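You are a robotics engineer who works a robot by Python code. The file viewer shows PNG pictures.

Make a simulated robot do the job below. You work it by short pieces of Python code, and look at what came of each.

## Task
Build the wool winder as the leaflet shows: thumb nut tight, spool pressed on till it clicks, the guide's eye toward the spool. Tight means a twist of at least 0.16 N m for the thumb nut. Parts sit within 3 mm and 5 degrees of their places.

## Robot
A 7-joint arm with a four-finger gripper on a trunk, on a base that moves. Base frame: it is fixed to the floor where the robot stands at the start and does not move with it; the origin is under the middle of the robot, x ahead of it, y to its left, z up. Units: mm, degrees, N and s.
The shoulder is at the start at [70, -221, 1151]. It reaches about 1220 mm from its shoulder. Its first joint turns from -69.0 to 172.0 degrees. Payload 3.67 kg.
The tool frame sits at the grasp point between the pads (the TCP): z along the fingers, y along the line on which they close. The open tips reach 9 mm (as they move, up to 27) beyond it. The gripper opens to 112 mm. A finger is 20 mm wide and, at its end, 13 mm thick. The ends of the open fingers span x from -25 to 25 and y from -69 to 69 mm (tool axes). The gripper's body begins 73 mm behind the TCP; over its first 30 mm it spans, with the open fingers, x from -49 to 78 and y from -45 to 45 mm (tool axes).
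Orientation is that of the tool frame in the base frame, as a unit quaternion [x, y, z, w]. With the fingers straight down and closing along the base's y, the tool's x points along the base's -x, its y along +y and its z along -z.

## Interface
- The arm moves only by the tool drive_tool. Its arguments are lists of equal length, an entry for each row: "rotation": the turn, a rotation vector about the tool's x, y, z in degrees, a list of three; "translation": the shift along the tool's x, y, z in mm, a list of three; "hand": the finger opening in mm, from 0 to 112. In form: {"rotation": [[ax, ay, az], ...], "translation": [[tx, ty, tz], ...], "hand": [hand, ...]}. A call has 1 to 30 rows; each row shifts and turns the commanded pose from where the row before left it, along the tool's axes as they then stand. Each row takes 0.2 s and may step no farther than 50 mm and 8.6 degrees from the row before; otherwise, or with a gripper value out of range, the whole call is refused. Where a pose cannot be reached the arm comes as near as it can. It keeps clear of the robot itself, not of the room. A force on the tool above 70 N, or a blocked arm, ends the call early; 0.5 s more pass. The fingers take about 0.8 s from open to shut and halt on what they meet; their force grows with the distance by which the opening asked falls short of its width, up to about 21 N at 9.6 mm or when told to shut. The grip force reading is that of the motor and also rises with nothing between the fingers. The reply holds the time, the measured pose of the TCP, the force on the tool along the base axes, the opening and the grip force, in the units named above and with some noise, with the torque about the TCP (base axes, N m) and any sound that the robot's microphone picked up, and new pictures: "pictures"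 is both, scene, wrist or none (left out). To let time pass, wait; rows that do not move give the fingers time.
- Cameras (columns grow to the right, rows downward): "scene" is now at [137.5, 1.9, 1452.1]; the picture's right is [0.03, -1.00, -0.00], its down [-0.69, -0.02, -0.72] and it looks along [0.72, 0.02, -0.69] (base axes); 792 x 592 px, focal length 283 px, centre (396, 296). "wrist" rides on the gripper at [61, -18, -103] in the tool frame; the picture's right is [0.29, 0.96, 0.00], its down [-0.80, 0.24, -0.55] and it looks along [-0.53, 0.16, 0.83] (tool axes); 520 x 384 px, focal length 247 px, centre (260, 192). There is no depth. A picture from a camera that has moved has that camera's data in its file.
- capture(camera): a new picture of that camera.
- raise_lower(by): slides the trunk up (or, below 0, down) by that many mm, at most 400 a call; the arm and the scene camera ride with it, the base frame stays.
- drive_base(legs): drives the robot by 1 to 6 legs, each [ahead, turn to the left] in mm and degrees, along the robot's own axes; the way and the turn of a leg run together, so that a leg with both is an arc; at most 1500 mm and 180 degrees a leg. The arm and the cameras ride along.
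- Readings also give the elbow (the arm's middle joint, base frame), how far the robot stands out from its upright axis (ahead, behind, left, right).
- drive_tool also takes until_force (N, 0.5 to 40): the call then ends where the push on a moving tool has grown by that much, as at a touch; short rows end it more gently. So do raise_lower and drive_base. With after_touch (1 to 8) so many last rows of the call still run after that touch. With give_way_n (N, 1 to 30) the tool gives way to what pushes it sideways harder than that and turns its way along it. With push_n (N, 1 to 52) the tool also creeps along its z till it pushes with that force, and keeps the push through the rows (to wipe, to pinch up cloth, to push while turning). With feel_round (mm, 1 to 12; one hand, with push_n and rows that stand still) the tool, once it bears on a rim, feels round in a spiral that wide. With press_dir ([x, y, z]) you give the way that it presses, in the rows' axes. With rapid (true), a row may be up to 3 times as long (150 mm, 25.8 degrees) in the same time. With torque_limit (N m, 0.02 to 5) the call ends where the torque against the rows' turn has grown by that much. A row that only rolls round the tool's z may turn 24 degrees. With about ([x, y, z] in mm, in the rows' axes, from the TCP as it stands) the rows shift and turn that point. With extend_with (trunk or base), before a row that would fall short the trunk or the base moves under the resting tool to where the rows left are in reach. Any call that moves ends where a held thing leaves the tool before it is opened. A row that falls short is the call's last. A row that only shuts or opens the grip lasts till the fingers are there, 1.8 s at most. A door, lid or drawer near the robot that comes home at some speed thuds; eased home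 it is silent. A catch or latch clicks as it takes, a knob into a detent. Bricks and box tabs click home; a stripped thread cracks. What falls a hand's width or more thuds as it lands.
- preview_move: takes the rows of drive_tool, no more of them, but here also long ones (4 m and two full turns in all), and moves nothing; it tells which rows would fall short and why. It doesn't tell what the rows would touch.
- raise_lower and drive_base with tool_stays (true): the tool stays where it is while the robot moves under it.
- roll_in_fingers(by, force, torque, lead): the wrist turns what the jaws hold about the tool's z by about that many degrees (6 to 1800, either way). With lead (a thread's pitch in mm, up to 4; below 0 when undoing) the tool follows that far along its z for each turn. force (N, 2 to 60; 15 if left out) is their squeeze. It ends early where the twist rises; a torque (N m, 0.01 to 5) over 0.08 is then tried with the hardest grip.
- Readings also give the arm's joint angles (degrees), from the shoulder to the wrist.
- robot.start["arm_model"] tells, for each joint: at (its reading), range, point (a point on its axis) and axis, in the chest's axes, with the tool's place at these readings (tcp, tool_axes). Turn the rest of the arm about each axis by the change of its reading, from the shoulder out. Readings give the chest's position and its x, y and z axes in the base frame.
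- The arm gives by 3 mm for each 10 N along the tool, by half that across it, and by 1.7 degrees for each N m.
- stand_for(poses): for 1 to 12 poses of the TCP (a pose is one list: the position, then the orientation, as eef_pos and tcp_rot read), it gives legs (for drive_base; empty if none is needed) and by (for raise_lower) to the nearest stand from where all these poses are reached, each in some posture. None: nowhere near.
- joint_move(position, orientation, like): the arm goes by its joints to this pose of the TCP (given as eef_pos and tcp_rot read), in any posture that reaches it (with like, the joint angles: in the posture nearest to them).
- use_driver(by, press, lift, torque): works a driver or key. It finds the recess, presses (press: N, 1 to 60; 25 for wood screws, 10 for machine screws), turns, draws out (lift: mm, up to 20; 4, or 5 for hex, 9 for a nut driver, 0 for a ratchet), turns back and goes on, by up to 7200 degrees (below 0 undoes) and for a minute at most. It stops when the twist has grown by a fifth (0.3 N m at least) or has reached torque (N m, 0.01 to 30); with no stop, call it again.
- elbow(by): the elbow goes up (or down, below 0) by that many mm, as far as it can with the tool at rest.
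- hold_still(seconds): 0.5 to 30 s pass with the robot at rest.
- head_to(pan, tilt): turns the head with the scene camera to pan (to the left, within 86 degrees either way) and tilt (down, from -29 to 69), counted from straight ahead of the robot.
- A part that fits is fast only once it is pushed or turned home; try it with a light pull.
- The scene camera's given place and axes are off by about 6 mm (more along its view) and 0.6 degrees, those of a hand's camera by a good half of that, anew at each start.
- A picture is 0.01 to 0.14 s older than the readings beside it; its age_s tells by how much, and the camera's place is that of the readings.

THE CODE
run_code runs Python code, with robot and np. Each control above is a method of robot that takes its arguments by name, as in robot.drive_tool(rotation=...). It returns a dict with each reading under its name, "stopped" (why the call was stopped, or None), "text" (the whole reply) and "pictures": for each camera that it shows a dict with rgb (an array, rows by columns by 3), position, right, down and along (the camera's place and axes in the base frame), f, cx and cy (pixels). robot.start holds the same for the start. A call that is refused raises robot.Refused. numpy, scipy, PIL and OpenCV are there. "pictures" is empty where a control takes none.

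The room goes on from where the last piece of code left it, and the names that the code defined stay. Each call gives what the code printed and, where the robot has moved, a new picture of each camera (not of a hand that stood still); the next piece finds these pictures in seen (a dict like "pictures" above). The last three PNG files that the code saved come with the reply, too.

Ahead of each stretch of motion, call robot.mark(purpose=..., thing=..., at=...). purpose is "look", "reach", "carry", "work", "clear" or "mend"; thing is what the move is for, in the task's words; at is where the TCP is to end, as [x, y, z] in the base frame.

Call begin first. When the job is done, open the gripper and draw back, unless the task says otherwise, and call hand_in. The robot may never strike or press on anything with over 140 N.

Request:
begin()

```text
The code runs in /workdir/runs/start0.
time: 0.0
eef_pos: [570.6, -282.1, 1123.2]
tcp_rot: [-0.001, 1.0, 0.001, 0.001]
contact_force: [0.4, 0.3, 0.3]
wrist_torque: [0.0, 0.0, 0.01]
grip_width: 112.0
finger_force: 0.1
joint angles: [169.6, 15.3, 2.0, 123.4, -20.9, -48.1, 13.3]
elbow: [195.4, -357.9, 1640.9]
trunk travel left (down, up): [-599.0, 241.0]
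robot x, y, heading: [-1.1, 2.1, 0.0]
stands out: [633.0, 280.0, 300.0, 433.0]
chest position: [-0.4, -0.5, 1150.4]
chest axes: [[1.0, 0.0, -0.0001], [0.0, 1.0, 0.0004], [0.0001, -0.0004, 1.0]]
head pan, tilt: [1.6, 43.9]
at 0 s; pictures: scene, wrist
```

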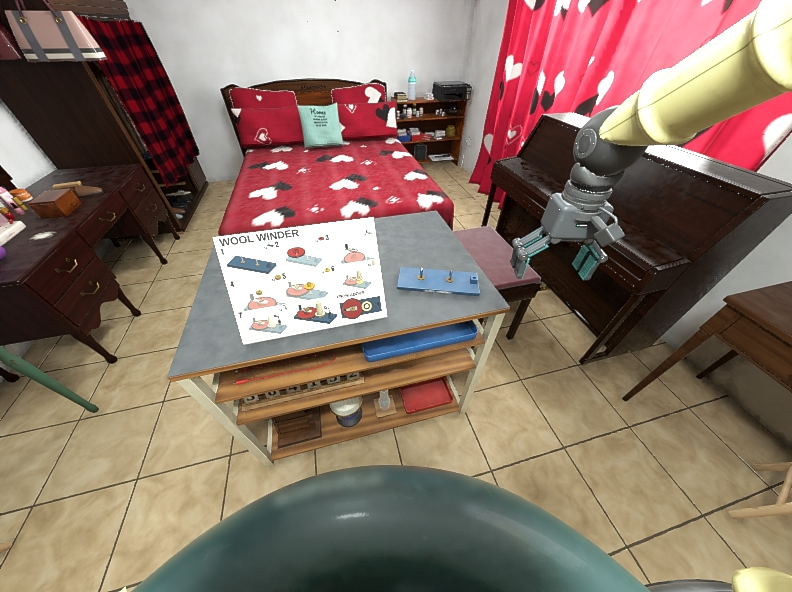

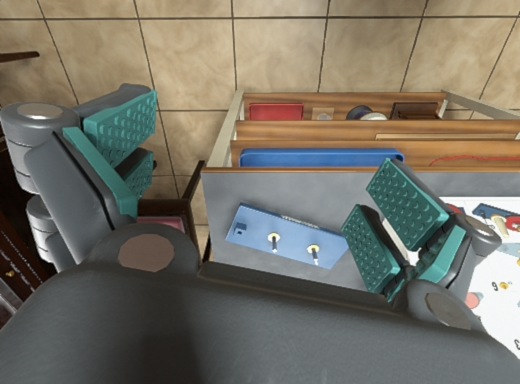

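```python
from PIL import Image
import cv2
print(robot.start.keys())
print(robot.start['arm_model'])
s=robot.start['pictures']['scene']
print({k:v for k,v in s.items() if k!='rgb'})
def crop(p,box,scale,name):
    im=Image.fromarray(p['rgb'] if isinstance(p,dict) else p).crop(box)
    im=im.resize((int(im.width*scale),int(im.height*scale)),Image.LANCZOS); im.save(name)
crop(s,(200,205,400,355),6,'a.png')
crop(s,(160,200,540,470),3.5,'b.png')
w=robot.start['pictures']['wrist']
crop(w,(0,0,520,384),2.5,'c.png')
```

```text
dict_keys(['stopped', 'text', 'time', 'eef_pos', 'tcp_rot', 'contact_force', 'wrist_torque', 'grip_width', 'finger_force', 'joint angles', 'elbow', 'trunk travel left (down, up)', 'robot x, y, heading', 'stands out', 'chest position', 'chest axes', 'head pan, tilt', 'pictures', 'arm_model'])
{'at': [169.6, 15.27, 1.98, 123.45, -20.86, -48.14, 13.33], 'range': [[-66.0, 170.0], [-23.0, 147.0], [-147.0, 147.0], [2.0, 144.0], [-164.0, 164.0], [-115.0, 115.0], [-172.0, 172.0]], 'point': [[69.9, -135.7, 0.1], [69.9, -221.1, 0.2], [97.0, -262.1, 148.2], [196.4, -356.6, 487.4], [333.0, -337.4, 410.6], [569.8, -281.1, 193.1], [569.9, -281.1, 138.1]], 'axis': [[0.0, -1.0, 0.0004], [0.9836, -0.0001, -0.1805], [0.1741, -0.2629, 0.949], [0.0136, 0.9642, 0.2647], [0.7256, 0.1726, -0.6661], [0.2323, -0.9726, 0.001], [0.0018, -0.0006, -1.0]], 'slides': [False, False, False, False, False, False, False], 'tcp': [570.2, -281.2, -28.4], 'tool_axes': [[-1.0, -0.0017, -0.0018], [-0.0017, 1.0, -0.0006], [0.0018, -0.0006, -1.0]]}
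{'position': array([ 137.5,    1.9, 1452.1]), 'right': array([ 2.830e-02, -9.996e-01, -4.000e-04]), 'down': array([-0.6927, -0.0194, -0.721 ]), 'along': array([ 0.7207,  0.0207, -0.693 ]), 'f': 283.1, 'cx': 396.0, 'cy': 296.0, 'age_s': 0.029}
at 0 s; pictures: a.png, b.png, c.png
```

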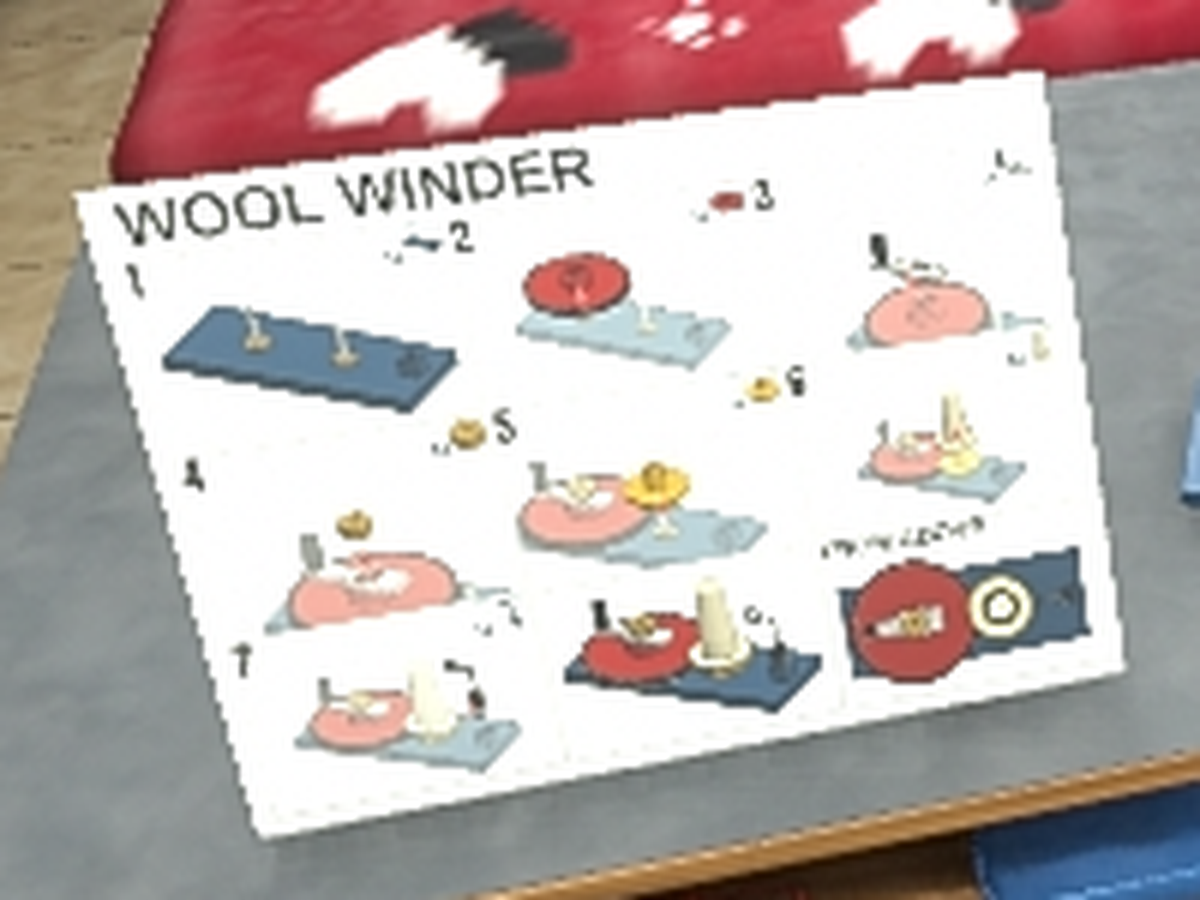

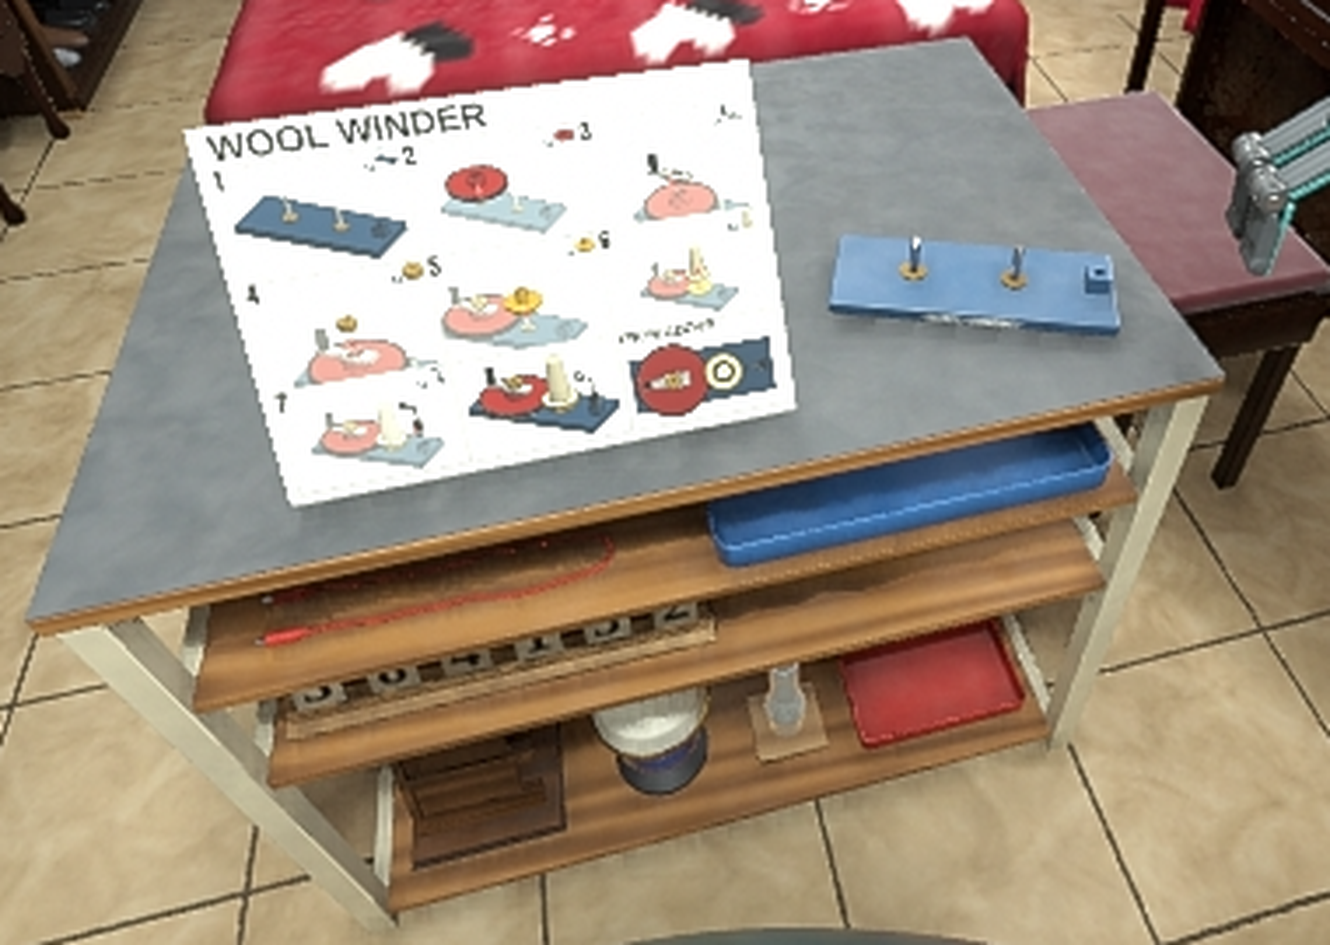

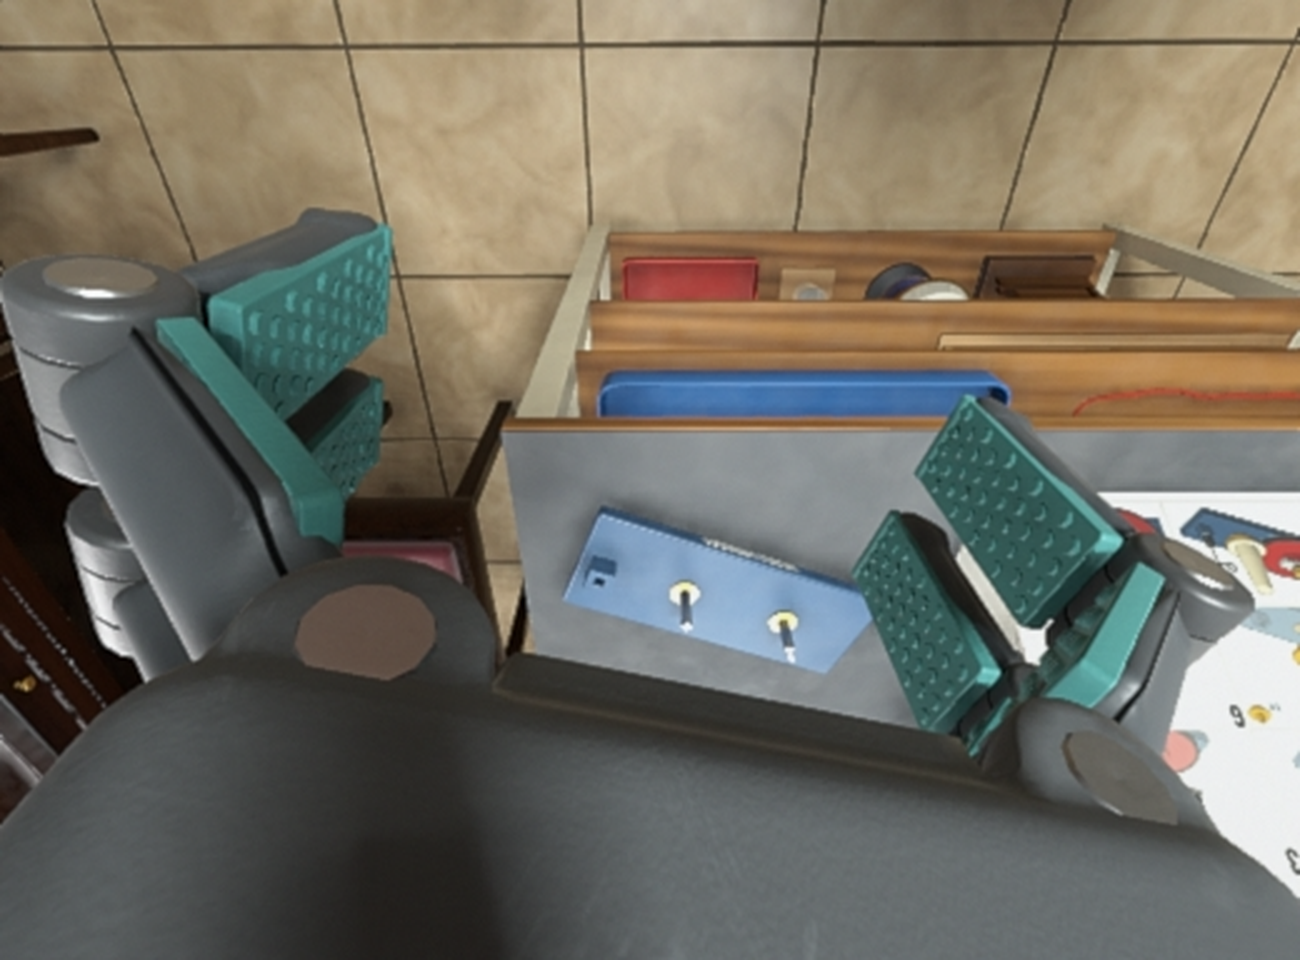

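```python
robot.mark(purpose="look",thing="wool winder parts",at=[570.6,-282.1,1123.2])
r1=robot.head_to(pan=60,tilt=35)
crop(r1['pictures']['scene'],(0,0,792,592),1.8,'a.png')
crop(s,(0,140,200,320),5,'b.png')
```

```text
at 2 s; pictures: scene, wrist, a.png, b.png
```

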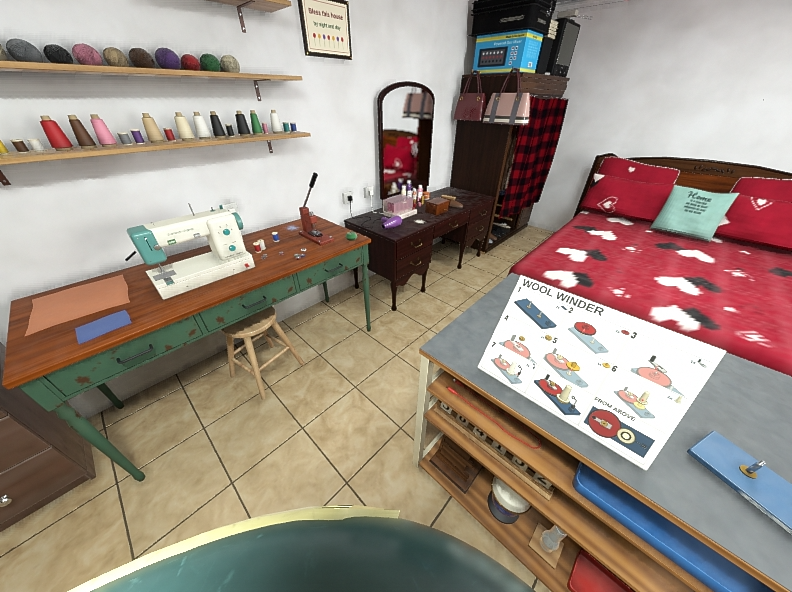

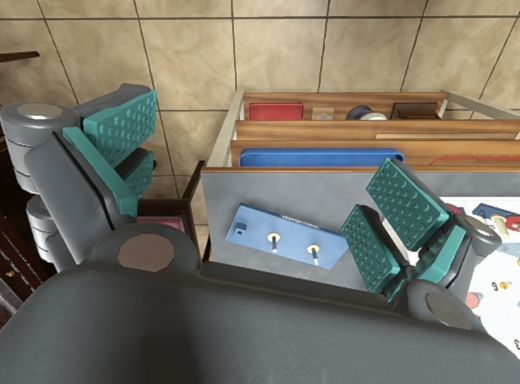

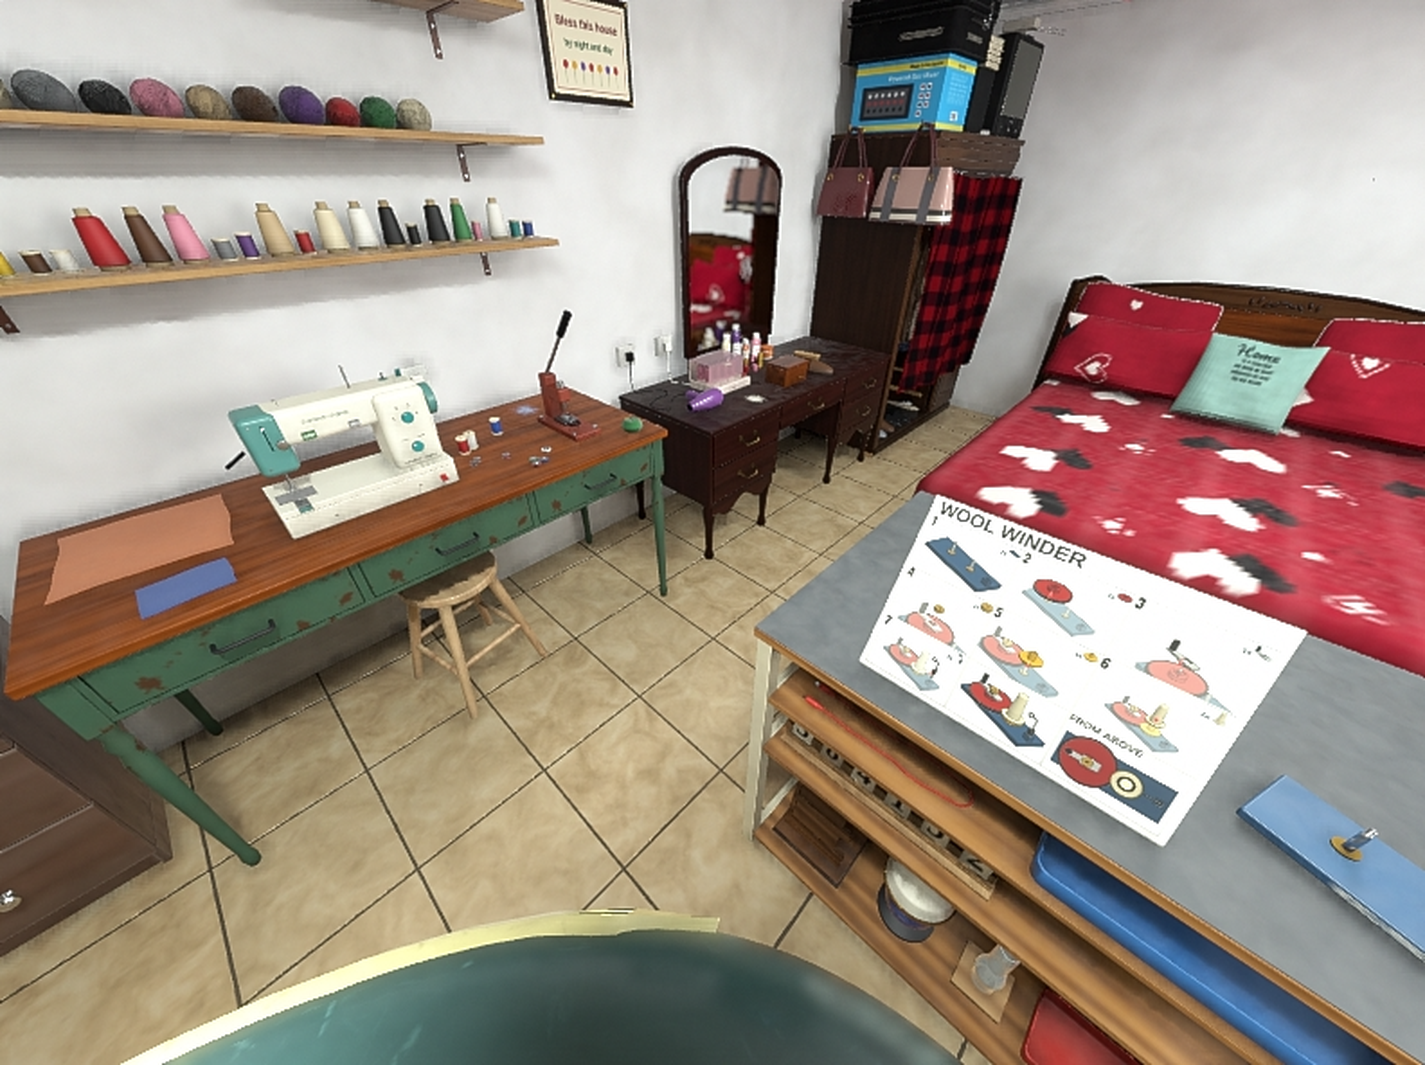

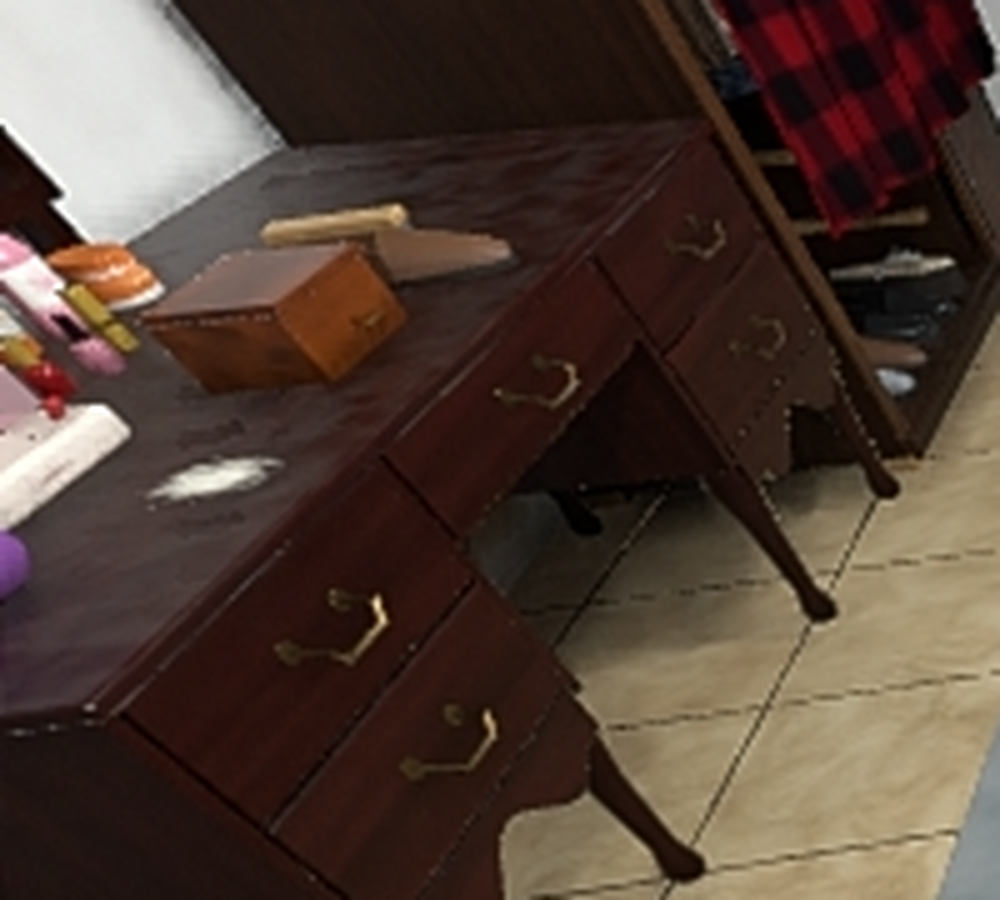

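```python
r2=robot.head_to(pan=-80,tilt=35)
crop(r2['pictures']['scene'],(0,0,792,592),1.8,'a.png')
crop(r1['pictures']['scene'],(470,265,740,480),5,'b.png')
```

```text
at 4 s; pictures: scene, wrist, a.png, b.png
```

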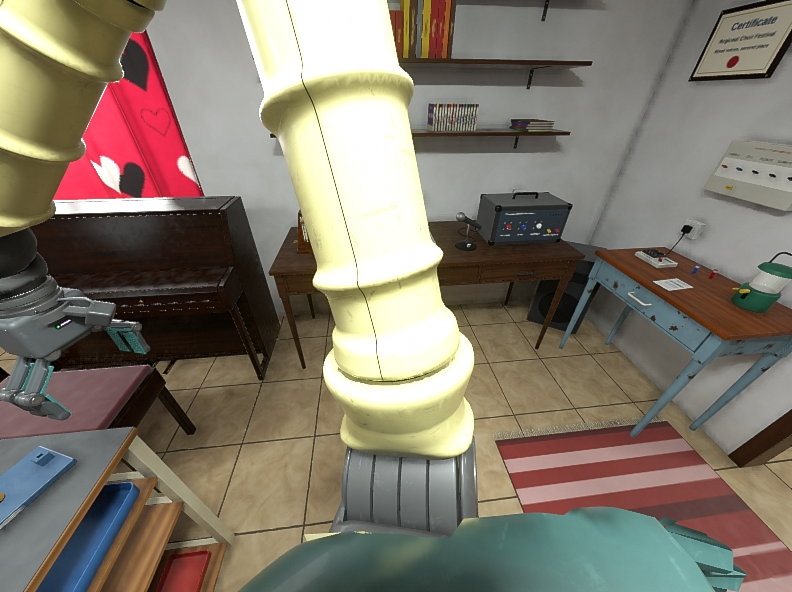

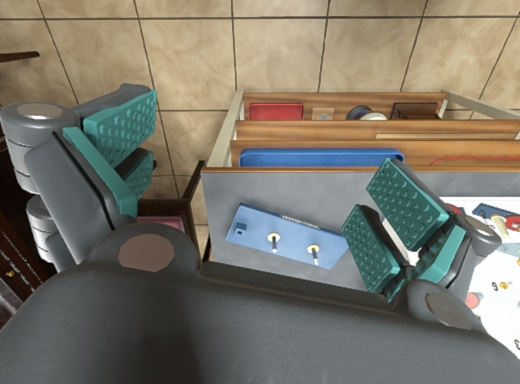

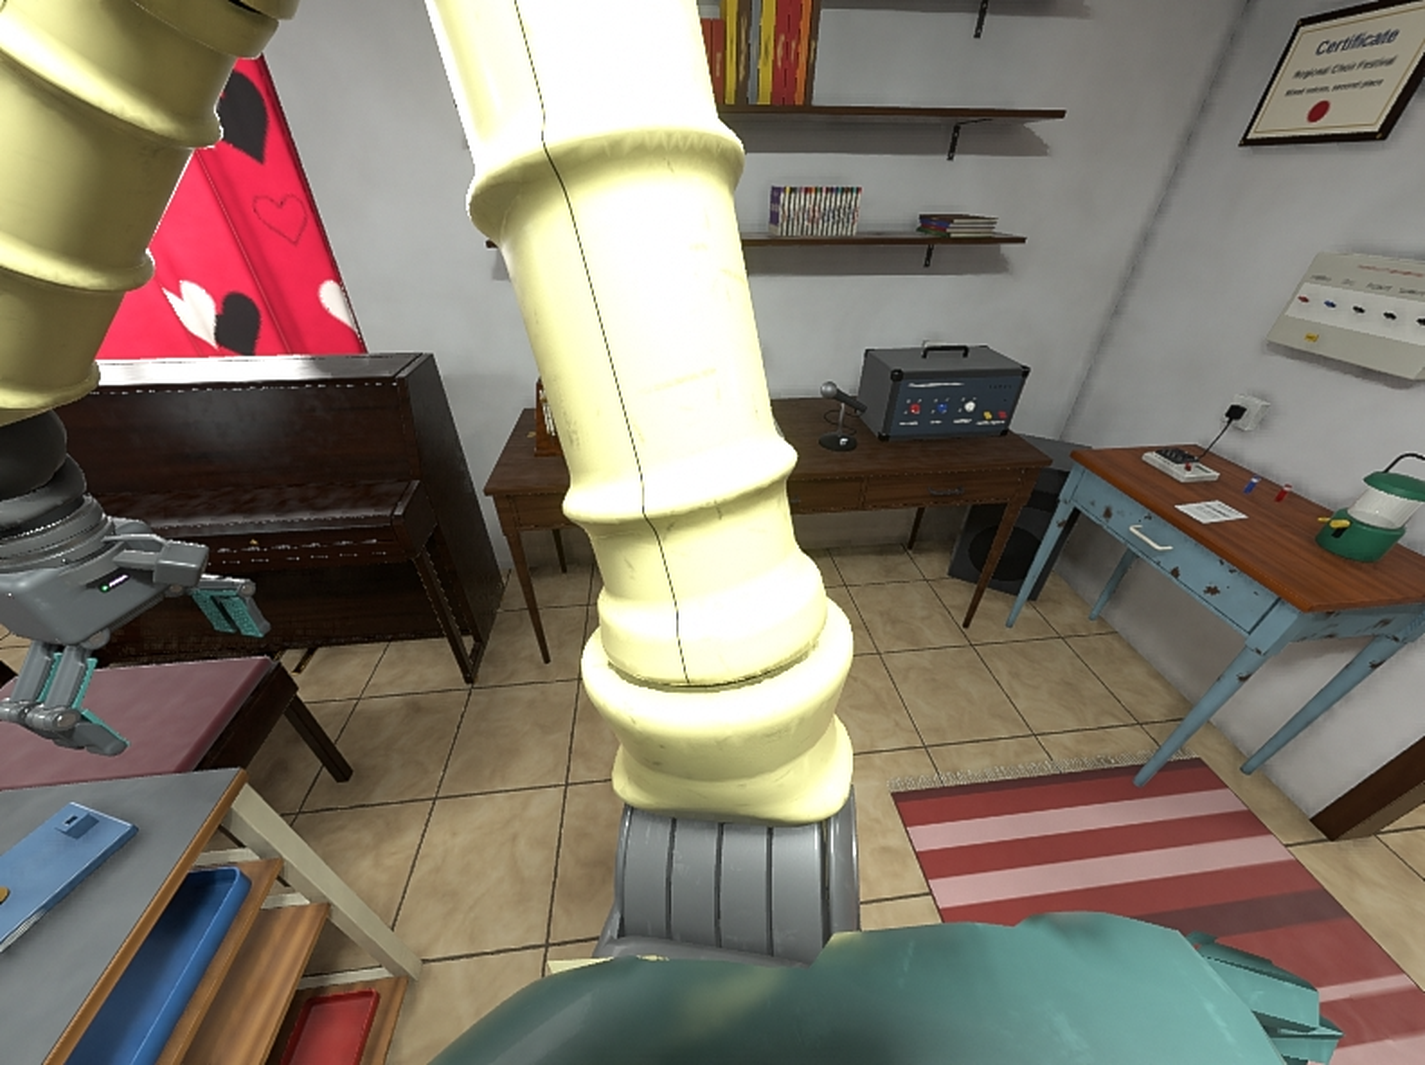

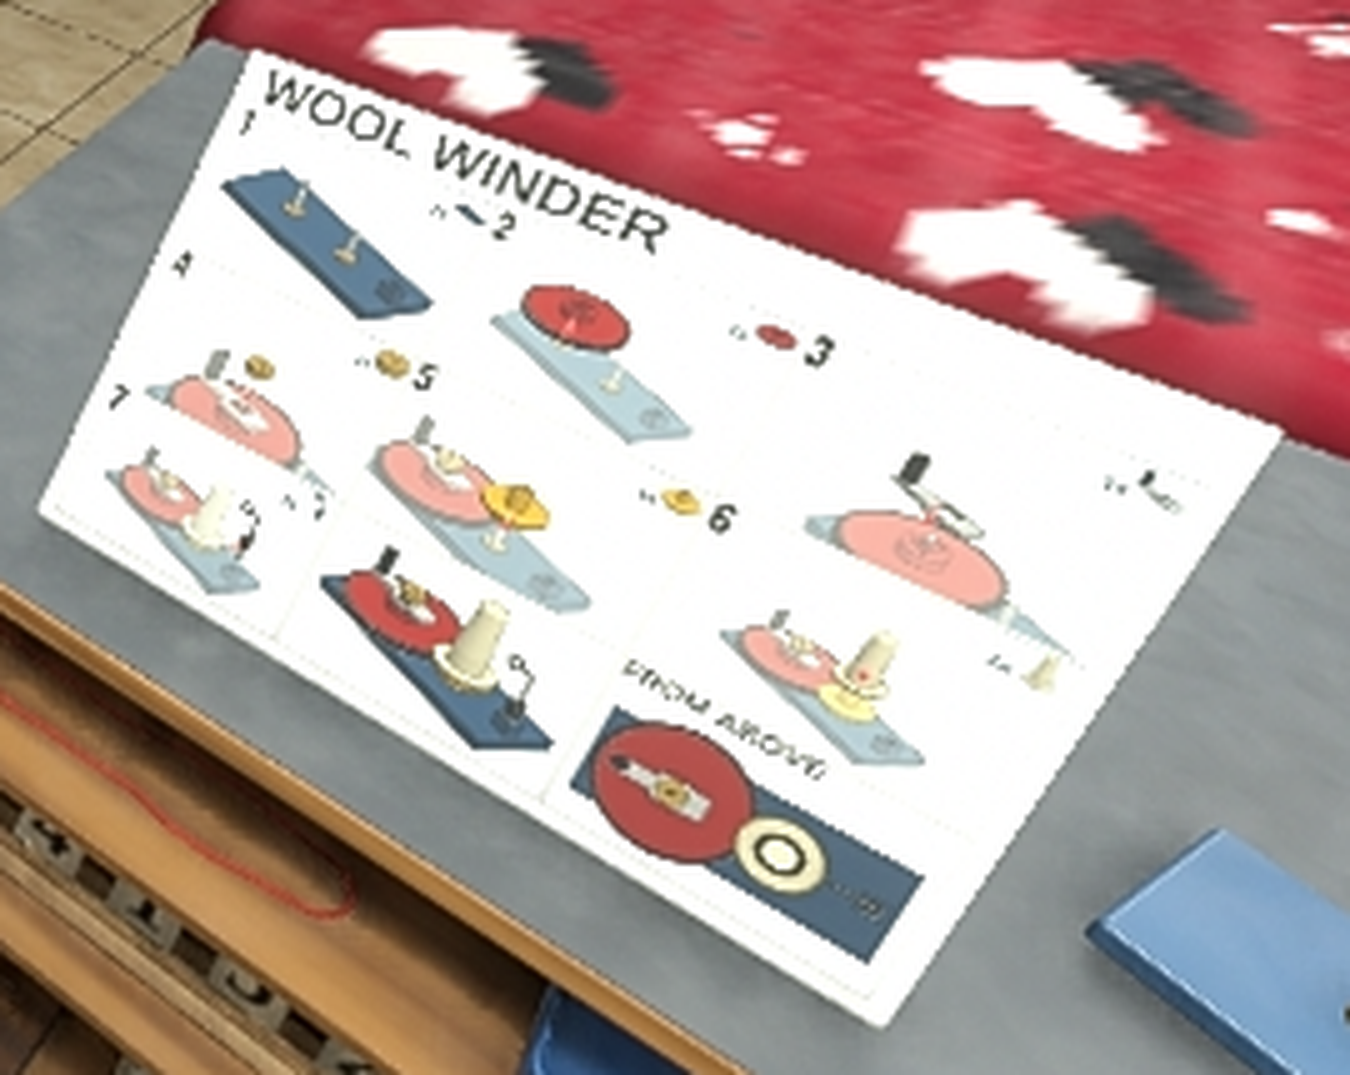

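```python
from scipy.spatial.transform import Rotation as Rot
np.set_printoptions(precision=2,suppress=True)
def ray(p,u,v):
    d=np.array(p['along'])+np.array(p['right'])*(u-p['cx'])/p['f']+np.array(p['down'])*(v-p['cy'])/p['f']
    return np.array(p['position'],float),d/np.linalg.norm(d)
def onz(p,u,v,z):
    o,d=ray(p,u,v); return o+d*(z-o[2])/d[2]
def tri(obs):
    A=np.zeros((3,3));b=np.zeros(3)
    R=[ray(*o) for o in obs]
    for o,d in R:
        M=np.eye(3)-np.outer(d,d);A+=M;b+=M@o
    x=np.linalg.solve(A,b)
    return x,[round(float(np.linalg.norm(np.cross(x-o,d))),1) for o,d in R]
def proj(p,X):
    X=np.array(X,float)-np.array(p['position'])
    z=X@np.array(p['along'])
    return np.stack([p['cx']+p['f']*(X@np.array(p['right']))/z,p['cy']+p['f']*(X@np.array(p['down']))/z],-1)
s1=r1['pictures']['scene'];s2=r2['pictures']['scene']
print('table corner',tri([(s,509.5,308),(w,201.5,172)]))
print('washer1',tri([(s,160+914/3.5,200+271/3.5),(w,783/2.5,623/2.5)]))
print('washer2',tri([(s,160+1014/3.5,200+280/3.5),(w,684/2.5,593/2.5)]))
print(s1['position'],s2['position'])
```

```text
table corner (array([ 766.17, -339.7 ,  803.66]), [0.9, 0.9])
washer1 (array([874.36, -62.48, 831.62]), [1.2, 1.2])
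washer2 (array([ 868.36, -158.85,  827.82]), [1.0, 1.0])
[  97.3   81.4 1465.7] [  66.3  -92.8 1466.3]
at 4 s; pictures: none, as the robot has not moved
```

```python
for uv in [(168,377),(509.5,308),(436,211),(243,344),(386,316)]:
    print(uv,onz(s,*uv,808))
for uv in [(419,350),(511,274),(478,367),(646,470)]:
    print(uv,onz(s1,*uv,808))
print(tri([(s,212.5,236.5),(s1,520,275)]),tri([(s,374,217),(s1,726.5,351)]))
for uv in [(212.5,236.5),(374,217)]: print(onz(s,*uv,808))
for uv in [(520,275),(726.5,351)]: print(onz(s1,*uv,808))
for uv in [(272,463),(462,414)]: print(onz(s,*uv,0))
```

```text
(168, 377) [495.54 589.56 808.  ]
(509.5, 308) [ 762.88 -337.08  808.  ]
(436, 211) [1398.03 -153.13  808.  ]
(243, 344) [602.15 442.59 808.  ]
(386, 316) [718.26  49.21 808.  ]
(419, 350) [479.79 599.14 808.  ]
(511, 274) [1106.92  785.15  808.  ]
(478, 367) [593.55 453.42 808.  ]
(646, 470) [706.52  59.23 808.  ]
(array([870.02, 584.42, 980.31]), [3.6, 3.6]) (array([1016.98,  102.1 ,  974.72]), [2.7, 2.7])
[1146.65  802.49  808.  ]
[1331.74  137.84  808.  ]
[1135.23  758.57  808.  ]
[1321.7   108.92  808.  ]
[526.69 582.52   0.  ]
[ 778.44 -320.24    0.  ]
at 4 s; pictures: none, as the robot has not moved
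```

```python
robot.mark(purpose="look",thing="wool winder parts behind the leaflet",at=[570.6,-282.1,1353])
r=robot.raise_lower(by=230)
print(r['text'])
r3=robot.head_to(pan=10,tilt=45)
s3=r3['pictures']['scene']
crop(s3,(230,180,580,440),4,'a.png')
```

```text
time: 7.7
eef_pos: [570.0, -281.9, 1351.4]
tcp_rot: [-0.001, 1.0, 0.001, 0.001]
contact_force: [-0.1, -0.2, -0.2]
wrist_torque: [0.02, 0.0, 0.02]
grip_width: 112.0
finger_force: 0.0
joint angles: [169.6, 15.3, 1.9, 123.5, -20.8, -48.1, 13.3]
elbow: [196.5, -361.1, 1867.0]
trunk travel left (down, up): [-829.0, 11.0]
robot x, y, heading: [-1.1, 2.1, 0.0]
stands out: [633.0, 280.0, 300.0, 433.0]
chest position: [0.6, -1.7, 1380.8]
chest axes: [[1.0, 0.0, 0.0], [0.0, 1.0, 0.0006], [0.0, -0.0006, 1.0]]
head pan, tilt: [-80.1, 35.0]
at 10 s; pictures: scene, wrist, a.png
```

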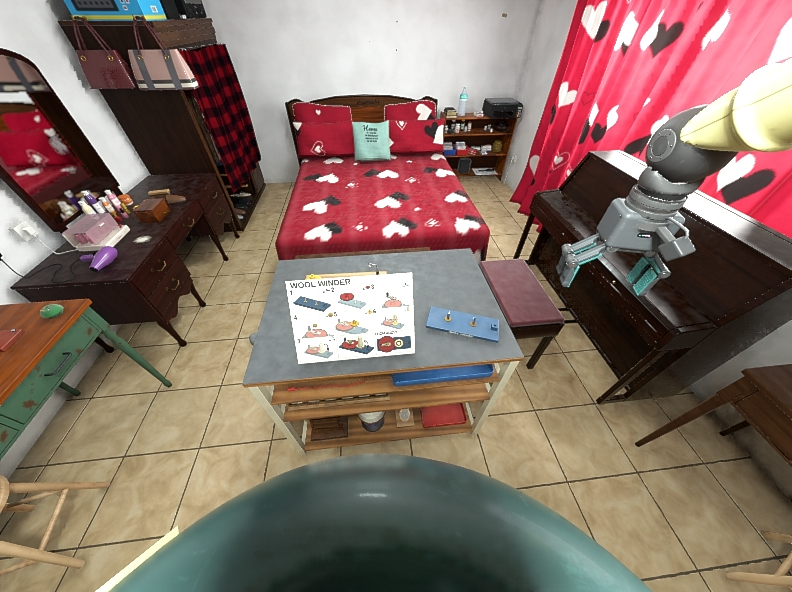

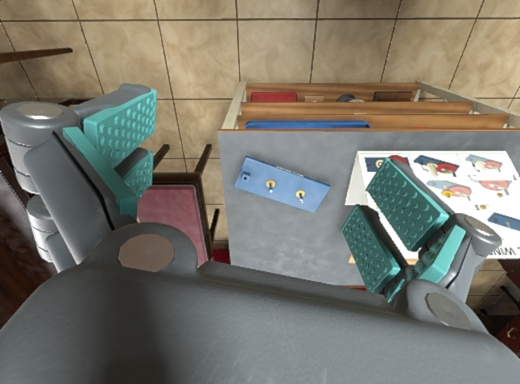

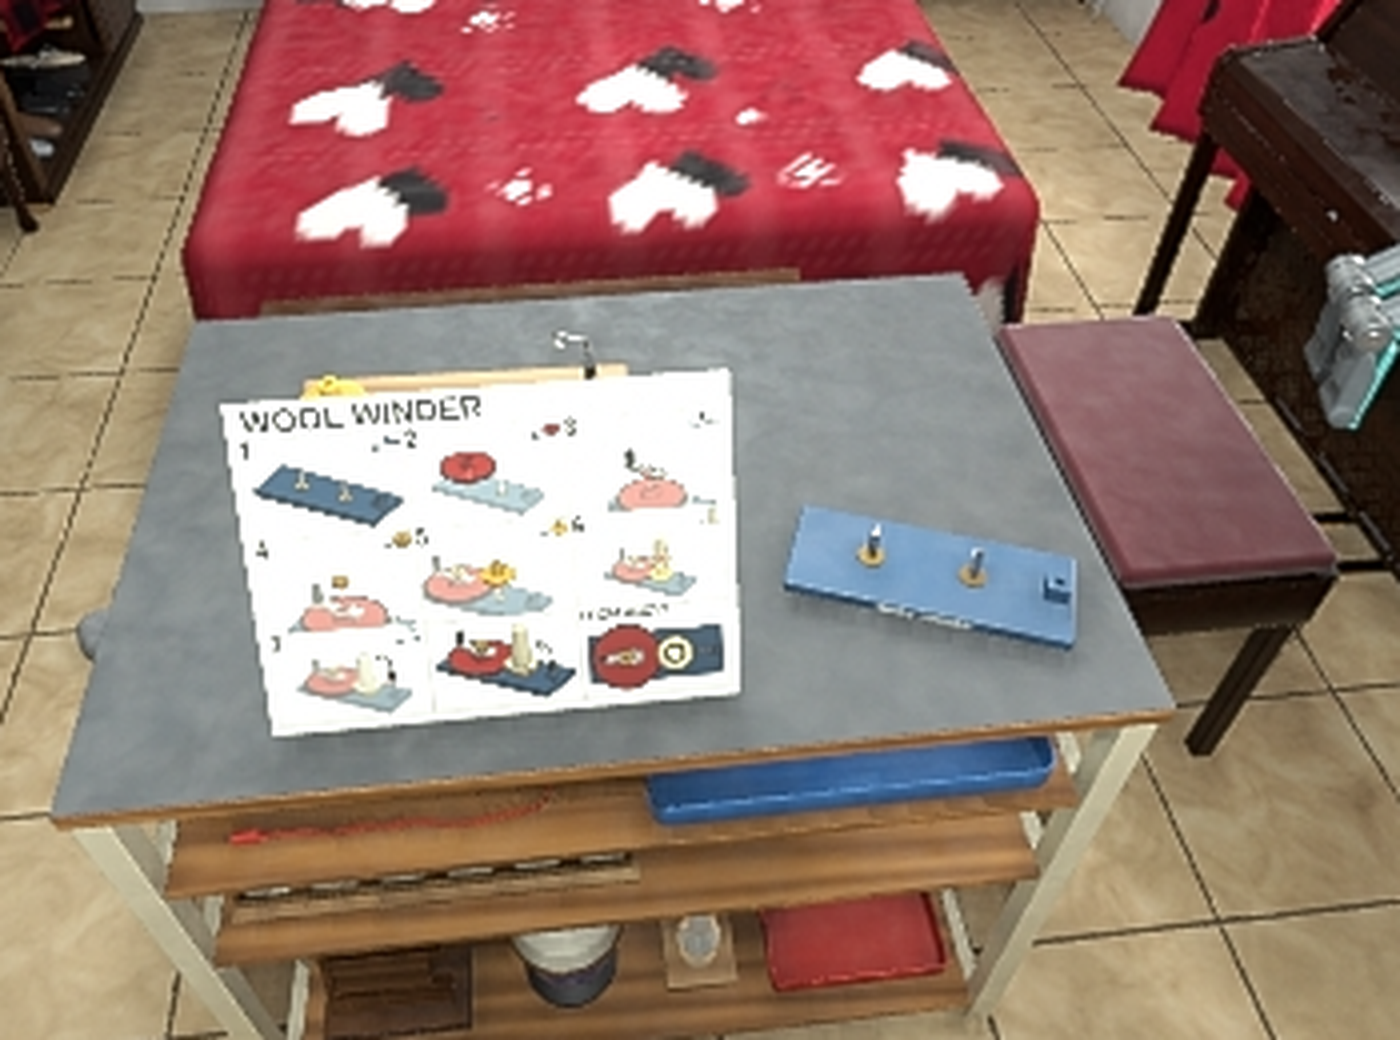

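```python
w3=seen['wrist']
def c3(x,y): return (s3,230+x/4,180+y/4)
print('TL',tri([(s,212.5,236.5),(s1,520,275),c3(220,403)]))
print('TR',tri([(s,374,217),(s1,726.5,351),c3(730,368)]))
print('BL',tri([(s,243.3,345),(s1,478,367),c3(273,737)]))
print('BR',tri([(s,387.5,316.5),(s1,646.5,471),c3(741,693),(w3,357.5,151)]))
print('corner B',tri([(s,509.5,307),c3(1173,706),(w,201.5,173),(w3,218,131),(s2,135,427)]))
print('washer1',tri([(s,160+914/3.5,200+271/3.5),(w,783/2.5,623/2.5),c3(871,554),(s1,748,470)]))
th=np.radians(16.3);U=np.array([np.cos(th),np.sin(th),0]);V=np.array([-np.sin(th),np.cos(th),0]);B=np.array([763,-337,0])
def tb(X): X=np.array(X)-B; return np.array([X@U,X@V,X[2]])
for n,xy in dict(bl=(303,381),br=(626,364),fl=(197,323),fr=(963,275),nl=(52,815),nr=(1173,706)).items():
    X=onz(*c3(*xy),812);print(n,X,tb(X))
crop(w3,(200,100,520,300),4,'a.png')
```

```text
TL (array([ 774.33,  513.76, 1040.04]), [6.1, 7.9, 4.0])
TR (array([ 900.69,   93.22, 1036.08]), [5.7, 6.4, 3.0])
BL (array([623.16, 468.7 , 769.73]), [3.8, 6.0, 3.6])
BR (array([711.74,  49.39, 807.69]), [6.2, 9.4, 5.5, 4.3])
corner B (array([ 765.51, -342.96,  807.78]), [5.0, 9.1, 3.5, 1.9, 17.7])
washer1 (array([888.07, -56.73, 819.55]), [6.8, 3.5, 5.4, 8.6])
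bl [1052.17  606.5   812.  ] [542.36 824.42 812.  ]
br [1148.27  240.39  812.  ] [531.84 446.05 812.  ]
fl [1133.02  779.37  812.  ] [668.47 967.65 812.  ]
fr [1400.9  -155.88  812.  ] [663.1  -5.2 812. ]
nl [497.48 593.5  812.  ] [  6.31 967.63 812.  ]
nr [ 768.58 -334.47  812.  ] [  6.07   0.86 812.  ]
at 10 s; pictures: a.png
```

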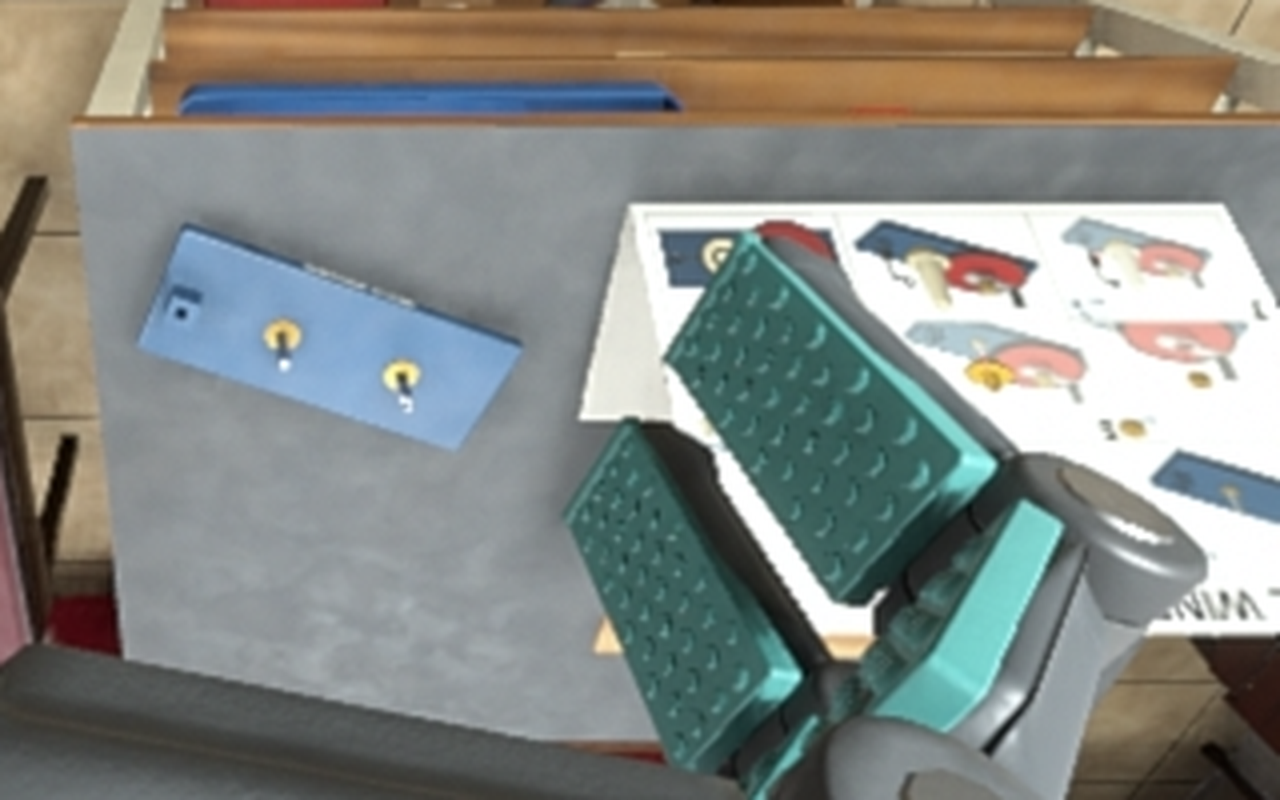

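```python
robot.mark(purpose="reach",thing="wool winder parts",at=[890,-75,1351])
r=robot.drive_base(legs=[[262,16.3]])
print(r['text'])
r4=robot.head_to(pan=0,tilt=55)
s4=r4['pictures']['scene']
crop(s4,(250,200,570,440),4,'a.png')
```

```text
time: 11.8
eef_pos: [887.8, -70.4, 1353.4]
tcp_rot: [-0.144, 0.99, 0.0, 0.001]
contact_force: [-1.2, 0.4, 0.5]
wrist_torque: [0.0, -0.08, 0.04]
grip_width: 112.0
finger_force: 0.1
joint angles: [169.6, 15.2, 2.0, 123.4, -20.8, -48.2, 13.3]
elbow: [551.5, -246.3, 1867.3]
trunk travel left (down, up): [-829.0, 11.0]
robot x, y, heading: [263.1, 34.2, 16.4]
stands out: [631.0, 280.0, 300.0, 433.0]
chest position: [260.9, 35.7, 1381.4]
chest axes: [[0.9587, 0.2844, 0.0017], [-0.2844, 0.9587, 0.0007], [-0.0014, -0.0011, 1.0]]
head pan, tilt: [10.1, 45.0]
at 13 s; pictures: scene, wrist, a.png
```

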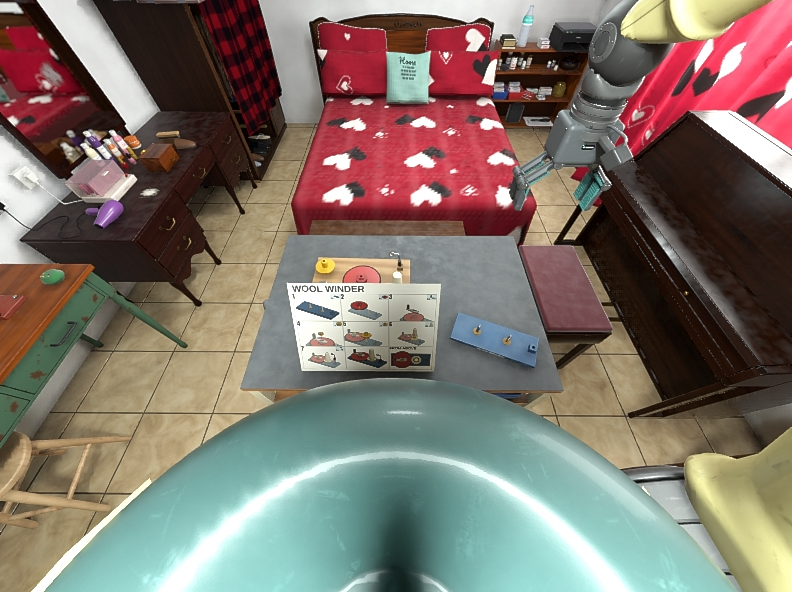

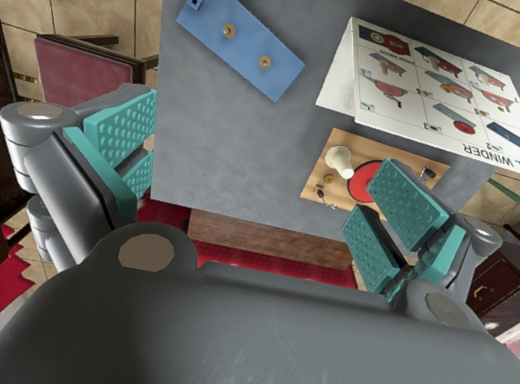

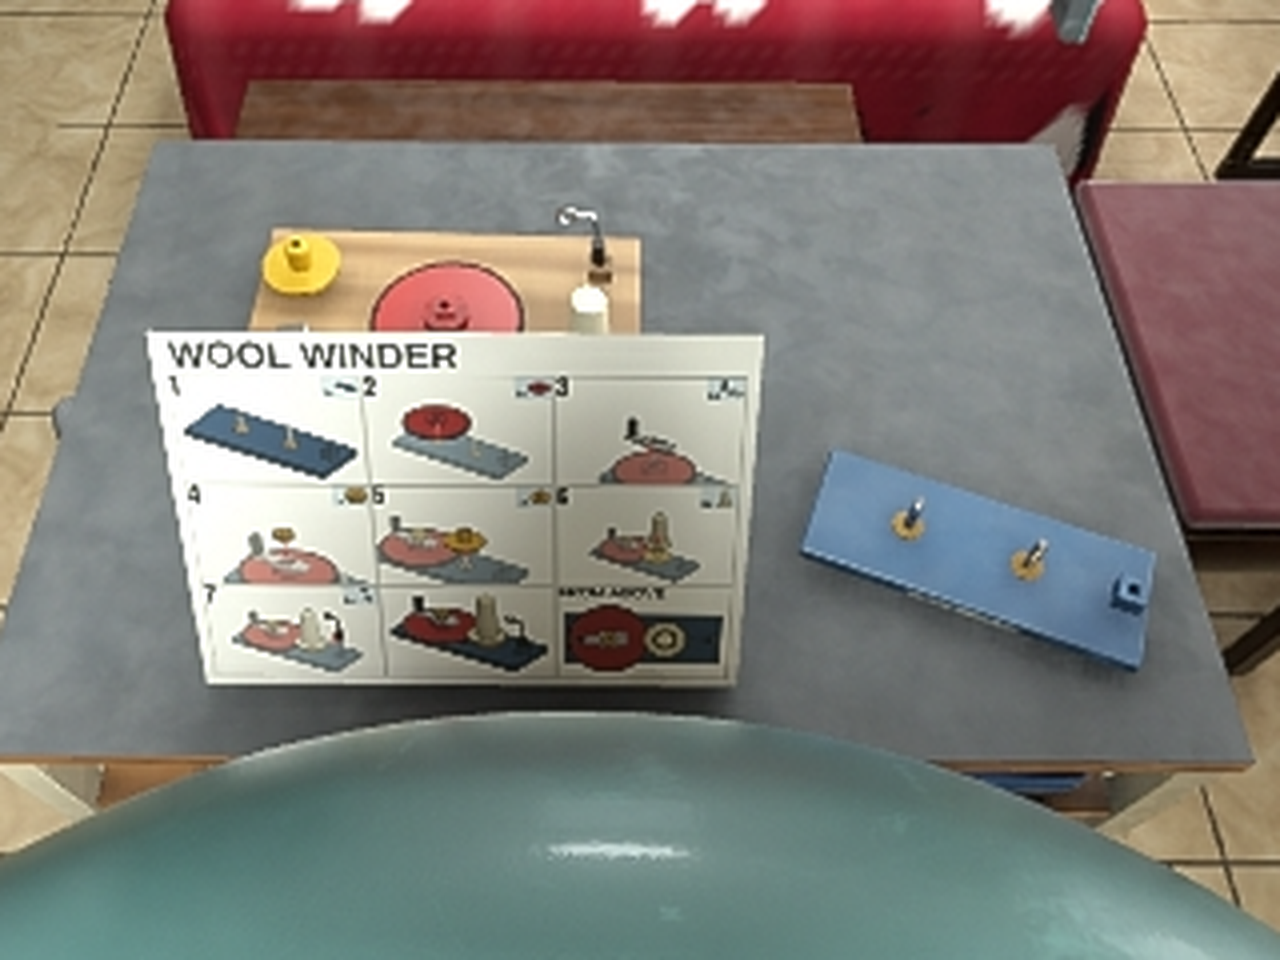

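```python
def cap(cam,n=1):
    ps=[robot.capture(camera=cam)['pictures'][cam] for i in range(n)]
    p=dict(ps[-1]); p['rgb']=np.mean([q['rgb'].astype(float) for q in ps],0).round().astype(np.uint8)
    for k in ['position','right','down','along']: p[k]=np.mean([q[k] for q in ps],0)
    return p
import time
t=time.time();rr=robot.capture(camera='wrist');print(rr['text'],rr.keys(),time.time()-t)
w4=cap('wrist',4)
print({k:v for k,v in w4.items() if k!='rgb'})
crop(w4,(290,110,460,230),8,'a.png')
im=Image.fromarray(w4['rgb']).crop((340,10,520,180)).resize((1260,1190),Image.LANCZOS).rotate(180);im.save('b.png')
crop(s4,(305,245,420,295),11,'c.png')
```

```text
taken dict_keys(['stopped', 'text', 'taken', 'pictures']) 0.2367091178894043
{'position': array([ 835.2, -105.1, 1452.7]), 'right': array([-0.55,  0.83, -0.  ]), 'down': array([0.69, 0.46, 0.56]), 'along': array([ 0.46,  0.31, -0.83]), 'f': 246.9, 'cx': 260.0, 'cy': 192.0, 'age_s': 0.042}
at 13 s; pictures: a.png, b.png, c.png
```

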